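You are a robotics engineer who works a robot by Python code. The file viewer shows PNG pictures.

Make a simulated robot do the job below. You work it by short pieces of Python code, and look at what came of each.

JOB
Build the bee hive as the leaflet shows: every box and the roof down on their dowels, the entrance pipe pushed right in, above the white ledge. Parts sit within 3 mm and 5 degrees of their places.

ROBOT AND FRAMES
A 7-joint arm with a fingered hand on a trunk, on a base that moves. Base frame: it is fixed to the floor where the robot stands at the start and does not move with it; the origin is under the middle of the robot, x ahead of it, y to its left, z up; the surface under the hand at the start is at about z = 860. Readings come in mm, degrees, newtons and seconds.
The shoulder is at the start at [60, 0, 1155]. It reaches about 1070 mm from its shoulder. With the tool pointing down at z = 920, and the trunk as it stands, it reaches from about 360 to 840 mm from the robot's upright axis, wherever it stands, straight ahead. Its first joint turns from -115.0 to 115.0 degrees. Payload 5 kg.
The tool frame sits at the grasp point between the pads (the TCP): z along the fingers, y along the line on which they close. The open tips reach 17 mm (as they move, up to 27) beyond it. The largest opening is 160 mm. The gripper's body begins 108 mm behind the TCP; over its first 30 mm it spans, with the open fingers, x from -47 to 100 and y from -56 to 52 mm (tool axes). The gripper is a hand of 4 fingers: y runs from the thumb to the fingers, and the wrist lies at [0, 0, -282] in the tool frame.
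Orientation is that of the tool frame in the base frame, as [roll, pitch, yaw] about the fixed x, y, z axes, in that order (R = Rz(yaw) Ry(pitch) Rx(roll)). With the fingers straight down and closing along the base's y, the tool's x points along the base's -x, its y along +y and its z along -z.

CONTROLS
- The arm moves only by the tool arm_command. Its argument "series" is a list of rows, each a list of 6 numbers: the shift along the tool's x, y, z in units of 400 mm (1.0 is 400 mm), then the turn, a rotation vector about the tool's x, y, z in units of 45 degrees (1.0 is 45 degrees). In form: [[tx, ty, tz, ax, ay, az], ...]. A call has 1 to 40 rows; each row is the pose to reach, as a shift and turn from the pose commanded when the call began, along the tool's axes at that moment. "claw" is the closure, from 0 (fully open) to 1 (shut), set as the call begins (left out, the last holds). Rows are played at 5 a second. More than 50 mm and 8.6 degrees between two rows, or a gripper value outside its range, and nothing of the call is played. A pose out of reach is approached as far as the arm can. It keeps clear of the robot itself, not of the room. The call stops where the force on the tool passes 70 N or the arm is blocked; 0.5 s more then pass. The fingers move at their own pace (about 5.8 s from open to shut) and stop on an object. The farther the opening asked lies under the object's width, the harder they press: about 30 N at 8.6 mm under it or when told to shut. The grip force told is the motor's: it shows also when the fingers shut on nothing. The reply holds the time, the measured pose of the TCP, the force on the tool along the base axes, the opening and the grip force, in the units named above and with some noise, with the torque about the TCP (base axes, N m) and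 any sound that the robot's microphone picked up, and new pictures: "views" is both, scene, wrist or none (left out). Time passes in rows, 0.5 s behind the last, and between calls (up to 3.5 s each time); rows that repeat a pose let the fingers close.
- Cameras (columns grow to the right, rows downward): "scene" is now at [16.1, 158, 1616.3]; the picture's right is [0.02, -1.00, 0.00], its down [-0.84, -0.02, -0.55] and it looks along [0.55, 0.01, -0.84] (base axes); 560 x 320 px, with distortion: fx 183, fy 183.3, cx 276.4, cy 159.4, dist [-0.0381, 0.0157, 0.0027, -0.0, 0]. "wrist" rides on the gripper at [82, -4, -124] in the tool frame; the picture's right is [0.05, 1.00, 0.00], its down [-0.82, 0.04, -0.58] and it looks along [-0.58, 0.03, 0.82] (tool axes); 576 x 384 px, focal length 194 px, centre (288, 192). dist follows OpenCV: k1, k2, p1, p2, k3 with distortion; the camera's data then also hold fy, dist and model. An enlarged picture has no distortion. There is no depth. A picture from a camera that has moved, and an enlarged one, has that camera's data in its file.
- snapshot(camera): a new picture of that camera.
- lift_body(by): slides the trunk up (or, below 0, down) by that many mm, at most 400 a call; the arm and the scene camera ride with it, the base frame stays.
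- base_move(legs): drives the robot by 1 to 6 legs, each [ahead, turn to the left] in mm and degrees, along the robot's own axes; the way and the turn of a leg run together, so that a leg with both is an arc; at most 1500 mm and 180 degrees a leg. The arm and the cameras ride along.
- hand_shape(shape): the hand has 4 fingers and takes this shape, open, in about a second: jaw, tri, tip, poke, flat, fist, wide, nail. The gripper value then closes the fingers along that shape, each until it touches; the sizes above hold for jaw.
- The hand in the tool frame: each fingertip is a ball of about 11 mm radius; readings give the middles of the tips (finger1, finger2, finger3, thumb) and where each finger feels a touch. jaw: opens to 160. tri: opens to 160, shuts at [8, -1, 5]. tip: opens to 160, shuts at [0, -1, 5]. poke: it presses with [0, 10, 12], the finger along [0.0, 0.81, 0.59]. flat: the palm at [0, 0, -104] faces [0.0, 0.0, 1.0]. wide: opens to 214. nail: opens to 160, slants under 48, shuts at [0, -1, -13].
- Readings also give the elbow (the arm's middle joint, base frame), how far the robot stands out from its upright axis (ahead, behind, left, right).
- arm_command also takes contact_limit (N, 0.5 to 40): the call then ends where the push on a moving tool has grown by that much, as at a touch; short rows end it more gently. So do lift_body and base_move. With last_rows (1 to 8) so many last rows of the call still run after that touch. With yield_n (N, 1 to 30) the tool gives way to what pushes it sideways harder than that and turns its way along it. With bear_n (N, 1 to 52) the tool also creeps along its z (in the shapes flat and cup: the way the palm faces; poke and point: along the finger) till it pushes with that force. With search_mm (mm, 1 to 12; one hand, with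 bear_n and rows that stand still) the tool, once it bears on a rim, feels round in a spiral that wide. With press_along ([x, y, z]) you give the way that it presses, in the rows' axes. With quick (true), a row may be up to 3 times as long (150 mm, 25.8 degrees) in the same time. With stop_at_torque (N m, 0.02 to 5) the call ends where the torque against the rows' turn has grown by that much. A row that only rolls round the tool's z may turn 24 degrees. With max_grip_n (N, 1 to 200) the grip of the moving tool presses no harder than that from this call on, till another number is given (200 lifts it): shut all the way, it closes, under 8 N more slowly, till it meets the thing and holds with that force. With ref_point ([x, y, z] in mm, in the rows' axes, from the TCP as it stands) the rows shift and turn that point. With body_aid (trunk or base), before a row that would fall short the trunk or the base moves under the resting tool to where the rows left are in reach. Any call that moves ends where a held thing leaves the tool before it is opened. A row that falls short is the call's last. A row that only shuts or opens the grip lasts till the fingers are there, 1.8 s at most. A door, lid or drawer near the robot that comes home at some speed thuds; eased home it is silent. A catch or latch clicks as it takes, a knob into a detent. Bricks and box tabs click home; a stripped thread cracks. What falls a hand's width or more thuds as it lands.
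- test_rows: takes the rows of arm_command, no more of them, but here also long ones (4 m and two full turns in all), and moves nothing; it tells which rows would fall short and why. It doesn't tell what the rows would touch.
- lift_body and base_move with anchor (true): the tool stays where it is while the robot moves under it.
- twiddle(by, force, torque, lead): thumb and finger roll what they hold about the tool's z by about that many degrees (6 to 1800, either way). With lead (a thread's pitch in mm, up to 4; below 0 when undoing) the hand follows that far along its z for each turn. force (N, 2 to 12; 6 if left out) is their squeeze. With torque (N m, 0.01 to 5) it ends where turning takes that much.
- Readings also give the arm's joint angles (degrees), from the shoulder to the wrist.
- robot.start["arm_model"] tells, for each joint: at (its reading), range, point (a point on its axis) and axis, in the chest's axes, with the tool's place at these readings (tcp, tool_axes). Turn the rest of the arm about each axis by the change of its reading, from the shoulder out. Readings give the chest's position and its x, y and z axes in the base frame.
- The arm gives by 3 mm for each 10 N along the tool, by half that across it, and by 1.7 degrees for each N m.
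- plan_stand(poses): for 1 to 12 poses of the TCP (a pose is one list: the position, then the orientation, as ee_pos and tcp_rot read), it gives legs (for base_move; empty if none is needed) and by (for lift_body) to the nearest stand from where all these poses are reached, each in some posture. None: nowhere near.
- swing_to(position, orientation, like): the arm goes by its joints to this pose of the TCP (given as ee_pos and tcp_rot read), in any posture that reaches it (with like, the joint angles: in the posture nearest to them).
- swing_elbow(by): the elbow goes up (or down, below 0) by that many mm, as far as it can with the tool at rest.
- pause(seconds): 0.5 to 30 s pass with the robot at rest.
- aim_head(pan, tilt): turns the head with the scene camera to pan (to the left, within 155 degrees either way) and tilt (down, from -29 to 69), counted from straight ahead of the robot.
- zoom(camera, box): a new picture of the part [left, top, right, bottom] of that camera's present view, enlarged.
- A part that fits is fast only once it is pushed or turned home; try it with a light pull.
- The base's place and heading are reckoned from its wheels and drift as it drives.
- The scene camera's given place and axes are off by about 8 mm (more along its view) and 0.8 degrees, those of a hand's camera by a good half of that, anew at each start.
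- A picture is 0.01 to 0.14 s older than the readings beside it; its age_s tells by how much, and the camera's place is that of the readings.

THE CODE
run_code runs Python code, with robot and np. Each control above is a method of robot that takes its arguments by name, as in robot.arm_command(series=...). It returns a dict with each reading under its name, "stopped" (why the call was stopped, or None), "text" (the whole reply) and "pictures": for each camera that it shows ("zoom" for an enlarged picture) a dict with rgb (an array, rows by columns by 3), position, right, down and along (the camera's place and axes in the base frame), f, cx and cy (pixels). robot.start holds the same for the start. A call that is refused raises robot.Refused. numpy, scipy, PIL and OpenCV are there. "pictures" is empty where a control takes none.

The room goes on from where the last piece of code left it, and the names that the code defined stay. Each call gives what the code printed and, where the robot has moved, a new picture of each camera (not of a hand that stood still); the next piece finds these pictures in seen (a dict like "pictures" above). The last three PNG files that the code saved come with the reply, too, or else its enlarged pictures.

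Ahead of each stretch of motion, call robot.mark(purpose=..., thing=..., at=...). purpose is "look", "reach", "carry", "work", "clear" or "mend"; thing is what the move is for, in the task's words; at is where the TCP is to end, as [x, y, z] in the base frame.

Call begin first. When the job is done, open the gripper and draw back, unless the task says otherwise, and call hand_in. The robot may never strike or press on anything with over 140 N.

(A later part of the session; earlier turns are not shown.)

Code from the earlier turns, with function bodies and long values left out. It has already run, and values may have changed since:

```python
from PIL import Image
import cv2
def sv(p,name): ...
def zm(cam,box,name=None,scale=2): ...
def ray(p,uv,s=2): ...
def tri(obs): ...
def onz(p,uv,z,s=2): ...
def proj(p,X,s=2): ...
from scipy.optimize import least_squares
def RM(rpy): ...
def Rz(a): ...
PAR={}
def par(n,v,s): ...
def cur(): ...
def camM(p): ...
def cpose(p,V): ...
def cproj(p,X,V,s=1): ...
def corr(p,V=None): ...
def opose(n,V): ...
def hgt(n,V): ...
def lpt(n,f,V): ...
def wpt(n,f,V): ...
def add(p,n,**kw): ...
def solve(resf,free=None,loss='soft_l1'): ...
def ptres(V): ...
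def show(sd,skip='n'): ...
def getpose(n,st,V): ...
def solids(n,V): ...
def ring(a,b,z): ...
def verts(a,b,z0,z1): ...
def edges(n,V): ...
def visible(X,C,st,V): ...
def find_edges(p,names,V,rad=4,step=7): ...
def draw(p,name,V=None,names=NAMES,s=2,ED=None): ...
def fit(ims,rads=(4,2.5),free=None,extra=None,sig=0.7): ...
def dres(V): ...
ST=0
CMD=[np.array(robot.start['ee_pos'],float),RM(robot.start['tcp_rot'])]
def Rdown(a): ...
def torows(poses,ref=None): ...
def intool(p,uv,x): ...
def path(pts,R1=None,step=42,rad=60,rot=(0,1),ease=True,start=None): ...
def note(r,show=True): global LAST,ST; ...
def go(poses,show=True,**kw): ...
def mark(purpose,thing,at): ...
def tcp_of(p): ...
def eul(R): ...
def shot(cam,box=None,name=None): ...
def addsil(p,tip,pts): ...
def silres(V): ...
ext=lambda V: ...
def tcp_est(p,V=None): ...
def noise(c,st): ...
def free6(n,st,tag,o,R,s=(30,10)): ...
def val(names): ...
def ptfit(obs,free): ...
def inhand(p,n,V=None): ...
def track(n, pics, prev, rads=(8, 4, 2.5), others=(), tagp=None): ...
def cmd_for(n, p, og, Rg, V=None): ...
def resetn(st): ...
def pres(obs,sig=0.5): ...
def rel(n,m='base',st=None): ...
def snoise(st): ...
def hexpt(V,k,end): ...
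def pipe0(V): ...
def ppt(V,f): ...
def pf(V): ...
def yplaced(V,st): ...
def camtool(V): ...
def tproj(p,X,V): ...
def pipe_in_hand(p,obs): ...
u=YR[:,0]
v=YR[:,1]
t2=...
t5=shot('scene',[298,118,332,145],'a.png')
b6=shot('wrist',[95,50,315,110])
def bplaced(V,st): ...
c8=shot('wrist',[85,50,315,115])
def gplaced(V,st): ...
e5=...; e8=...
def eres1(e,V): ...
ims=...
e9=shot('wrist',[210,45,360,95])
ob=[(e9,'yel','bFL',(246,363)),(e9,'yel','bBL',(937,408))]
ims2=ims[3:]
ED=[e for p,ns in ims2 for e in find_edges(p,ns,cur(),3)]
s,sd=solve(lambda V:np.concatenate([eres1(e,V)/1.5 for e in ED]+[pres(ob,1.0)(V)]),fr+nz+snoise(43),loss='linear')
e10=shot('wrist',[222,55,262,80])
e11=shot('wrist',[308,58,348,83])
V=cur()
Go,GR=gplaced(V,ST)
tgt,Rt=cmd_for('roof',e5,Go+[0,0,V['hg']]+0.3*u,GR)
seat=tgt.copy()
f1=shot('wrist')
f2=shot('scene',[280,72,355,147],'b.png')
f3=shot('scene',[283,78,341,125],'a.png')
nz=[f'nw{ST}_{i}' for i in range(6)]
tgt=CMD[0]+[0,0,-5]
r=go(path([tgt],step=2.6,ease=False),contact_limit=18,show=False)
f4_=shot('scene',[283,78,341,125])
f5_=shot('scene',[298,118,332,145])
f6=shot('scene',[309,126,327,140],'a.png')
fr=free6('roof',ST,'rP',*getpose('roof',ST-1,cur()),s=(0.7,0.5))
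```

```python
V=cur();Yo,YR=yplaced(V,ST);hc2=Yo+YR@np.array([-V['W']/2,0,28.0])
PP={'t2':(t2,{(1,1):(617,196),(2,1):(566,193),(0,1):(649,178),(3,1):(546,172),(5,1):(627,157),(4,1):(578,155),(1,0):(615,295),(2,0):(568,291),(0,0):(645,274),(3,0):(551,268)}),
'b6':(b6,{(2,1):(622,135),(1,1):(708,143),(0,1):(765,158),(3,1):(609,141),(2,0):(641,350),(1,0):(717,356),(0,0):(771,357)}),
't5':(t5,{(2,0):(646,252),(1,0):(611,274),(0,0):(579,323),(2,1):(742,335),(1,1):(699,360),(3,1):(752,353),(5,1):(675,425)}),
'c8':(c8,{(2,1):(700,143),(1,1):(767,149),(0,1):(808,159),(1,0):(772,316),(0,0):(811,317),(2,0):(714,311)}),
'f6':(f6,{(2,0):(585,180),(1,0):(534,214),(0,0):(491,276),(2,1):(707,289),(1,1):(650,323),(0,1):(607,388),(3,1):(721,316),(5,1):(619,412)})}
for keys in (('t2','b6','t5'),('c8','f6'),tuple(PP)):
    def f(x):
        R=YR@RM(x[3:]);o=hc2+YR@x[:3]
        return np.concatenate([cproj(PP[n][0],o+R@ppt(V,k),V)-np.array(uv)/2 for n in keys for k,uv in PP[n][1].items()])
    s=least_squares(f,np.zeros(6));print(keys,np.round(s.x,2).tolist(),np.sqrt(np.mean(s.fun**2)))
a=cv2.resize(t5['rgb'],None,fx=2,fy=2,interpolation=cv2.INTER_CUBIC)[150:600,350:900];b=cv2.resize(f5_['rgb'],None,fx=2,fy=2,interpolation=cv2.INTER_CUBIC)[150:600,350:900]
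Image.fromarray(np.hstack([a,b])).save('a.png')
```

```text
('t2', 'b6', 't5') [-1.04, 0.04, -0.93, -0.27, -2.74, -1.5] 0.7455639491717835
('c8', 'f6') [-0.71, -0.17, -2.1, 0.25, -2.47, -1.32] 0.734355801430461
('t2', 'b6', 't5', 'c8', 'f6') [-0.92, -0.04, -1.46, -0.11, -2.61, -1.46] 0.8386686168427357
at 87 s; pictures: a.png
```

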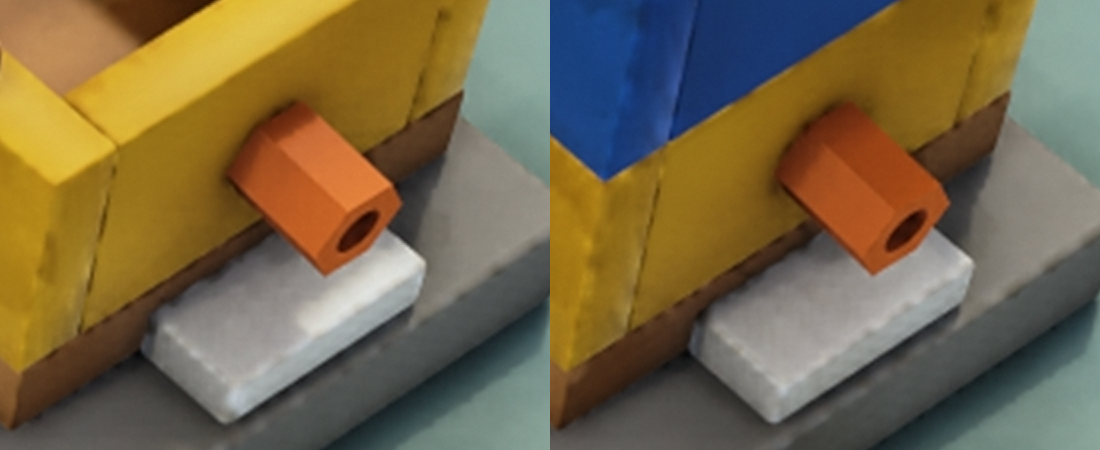

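```python
tgt=seat+[0,0,115]-u*40-v*110
mark('clear','roof',tgt)
r=go([(seat+[0,0,z],CMD[1]) for z in (-3.5,-0.5)],claw=0.3,show=False);print(r['finger_gap'],r['gripper_force'],r['contact_force'],r.get('touch'))
if r['gripper_force']<3:
    r=go(path([seat+[0,0,85],tgt],step=32,rad=42),claw=0)
    z1=shot('scene',[280,72,355,147],'a.png');z2=shot('scene',[283,78,341,125]);z3=shot('scene',[175,35,405,255],'b.png');z4=shot('wrist');z5=shot('wrist',[230,0,430,140],'c.png')
```

```text
28.1 0.1 [-0.5, -0.5, 1.3] [None, None, None, [-7.4, -26.1, 18.5]]
--ST 47
time_s: 89.7
ee_pos: [742.6, -104.6, 1220.9]
tcp_rot: [179.5, -0.5, 128.1]
contact_force: [0.4, 0.9, -0.1]
moment: [0.02, 0.0, 0.01]
finger_gap: 159.2
gripper_force: 0.1
shape: jaw
fingertips: [[30.1, 91.0, 6.6], [0.4, 90.2, 5.5], [-28.6, 91.0, 5.8], [-0.2, -92.2, 3.9]]
joint angles: [9.0, 48.0, -0.1, 30.2, -44.5, 127.4, -92.2]
joints allow a turn about the tool's z of: [280.0, -80.0]
robot x, y, heading: [-1.9, 4.1, 0.2]
chest position: [-0.0, 0.4, 1155.2]
cmd [ 742.3 -106.6 1221.9] stopped None
at 90 s; pictures: scene, wrist, a.png, b.png, c.png
```

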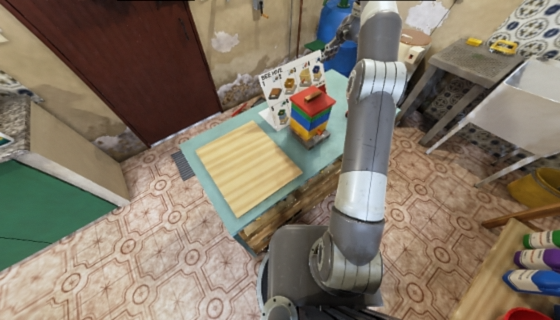

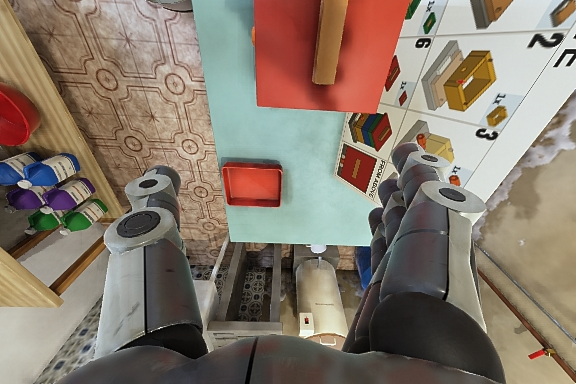

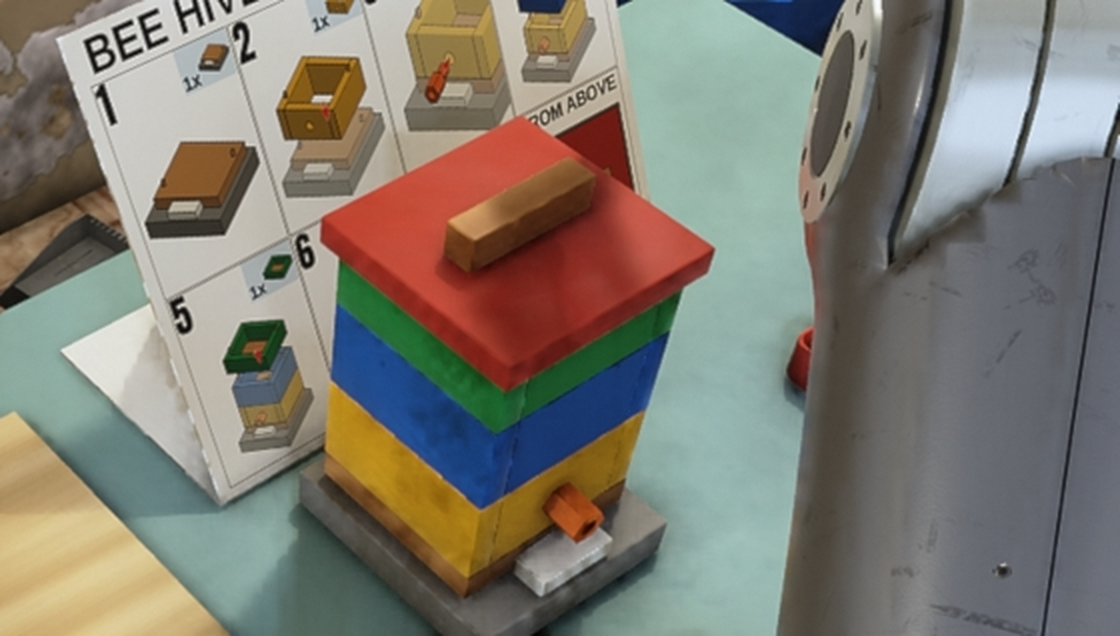

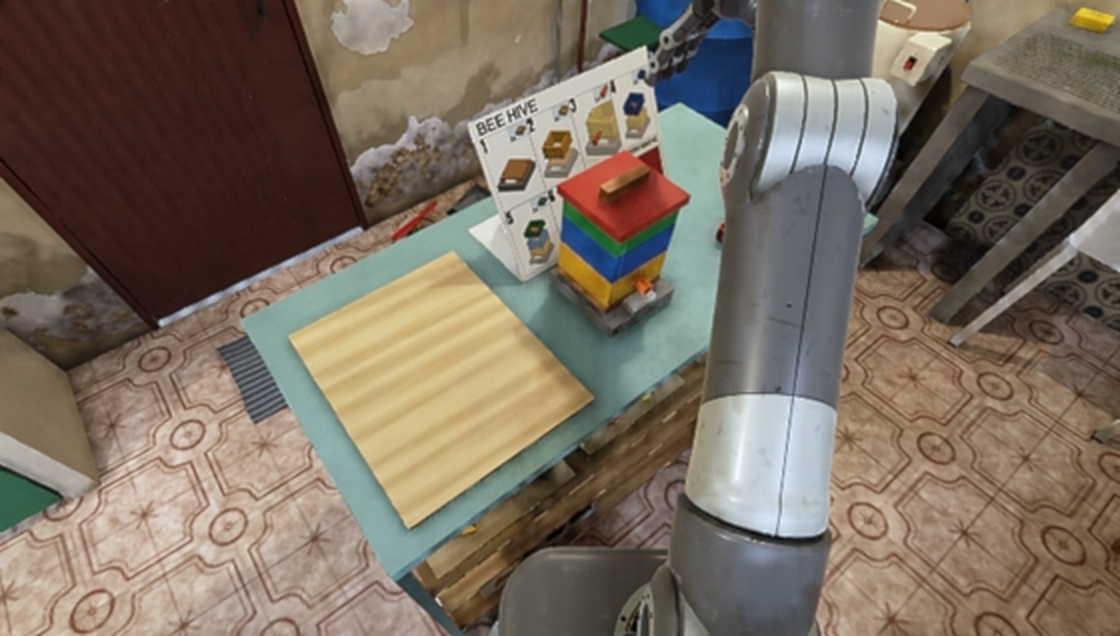

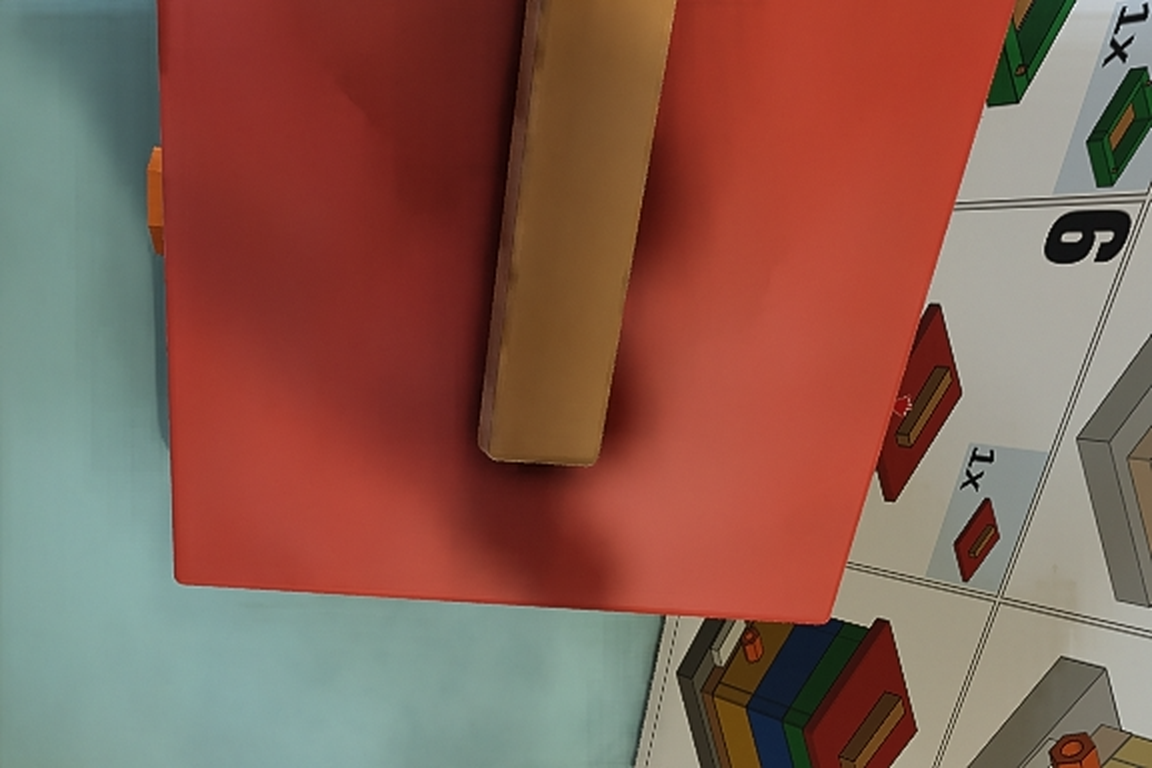

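```python
fr=free6('roof',ST,'rF',*getpose('roof',ST-1,cur()),s=(3,1));nz=[f'nw{ST}_{i}' for i in range(6)]
fit([(z1,['roof','green','blue','yel','base']),(z2,['roof','green','blue']),(z4,['roof']),(z5,['roof'])],rads=(8,4,3),free=fr+nz+snoise(ST)+['_ga','_gb','_gr','_gz','_ba','_bb','_br','_ya','_yb','_yr'],sig=1.2)
for a,b in (('yel','base'),('blue','yel'),('green','blue'),('roof','green'),('roof','base')): rel(a,b)
```

```text
[('s47', 'roof', 131, 0.18), ('s47', 'green', 32, 0.1), ('s47', 'blue', 65, 0.29), ('s47', 'yel', 60, 0.27), ('s47', 'base', 41, 0.13), ('s47', 'roof', 208, 0.17), ('s47', 'green', 58, 0.26), ('s47', 'blue', 83, 0.42), ('w47', 'roof', 90, 0.14), ('w47', 'roof', 191, 0.1)]
yel on base [0.35, -0.29, 0.0] [0.0, 0.0, 0.03]
blue on yel [0.47, -0.76, 0.3] [0.0, 0.0, 0.05]
green on blue [0.07, 0.13, 0.57] [0.0, 0.0, -0.06]
roof on green [0.11, 0.53, 1.68] [0.08, 0.08, -0.16]
roof on base [0.99, -0.39, 160.54] [0.08, 0.08, -0.14]
at 90 s; pictures: none, as the robot has not moved
```

Request:
hand_in()

```text
Handed in.
```

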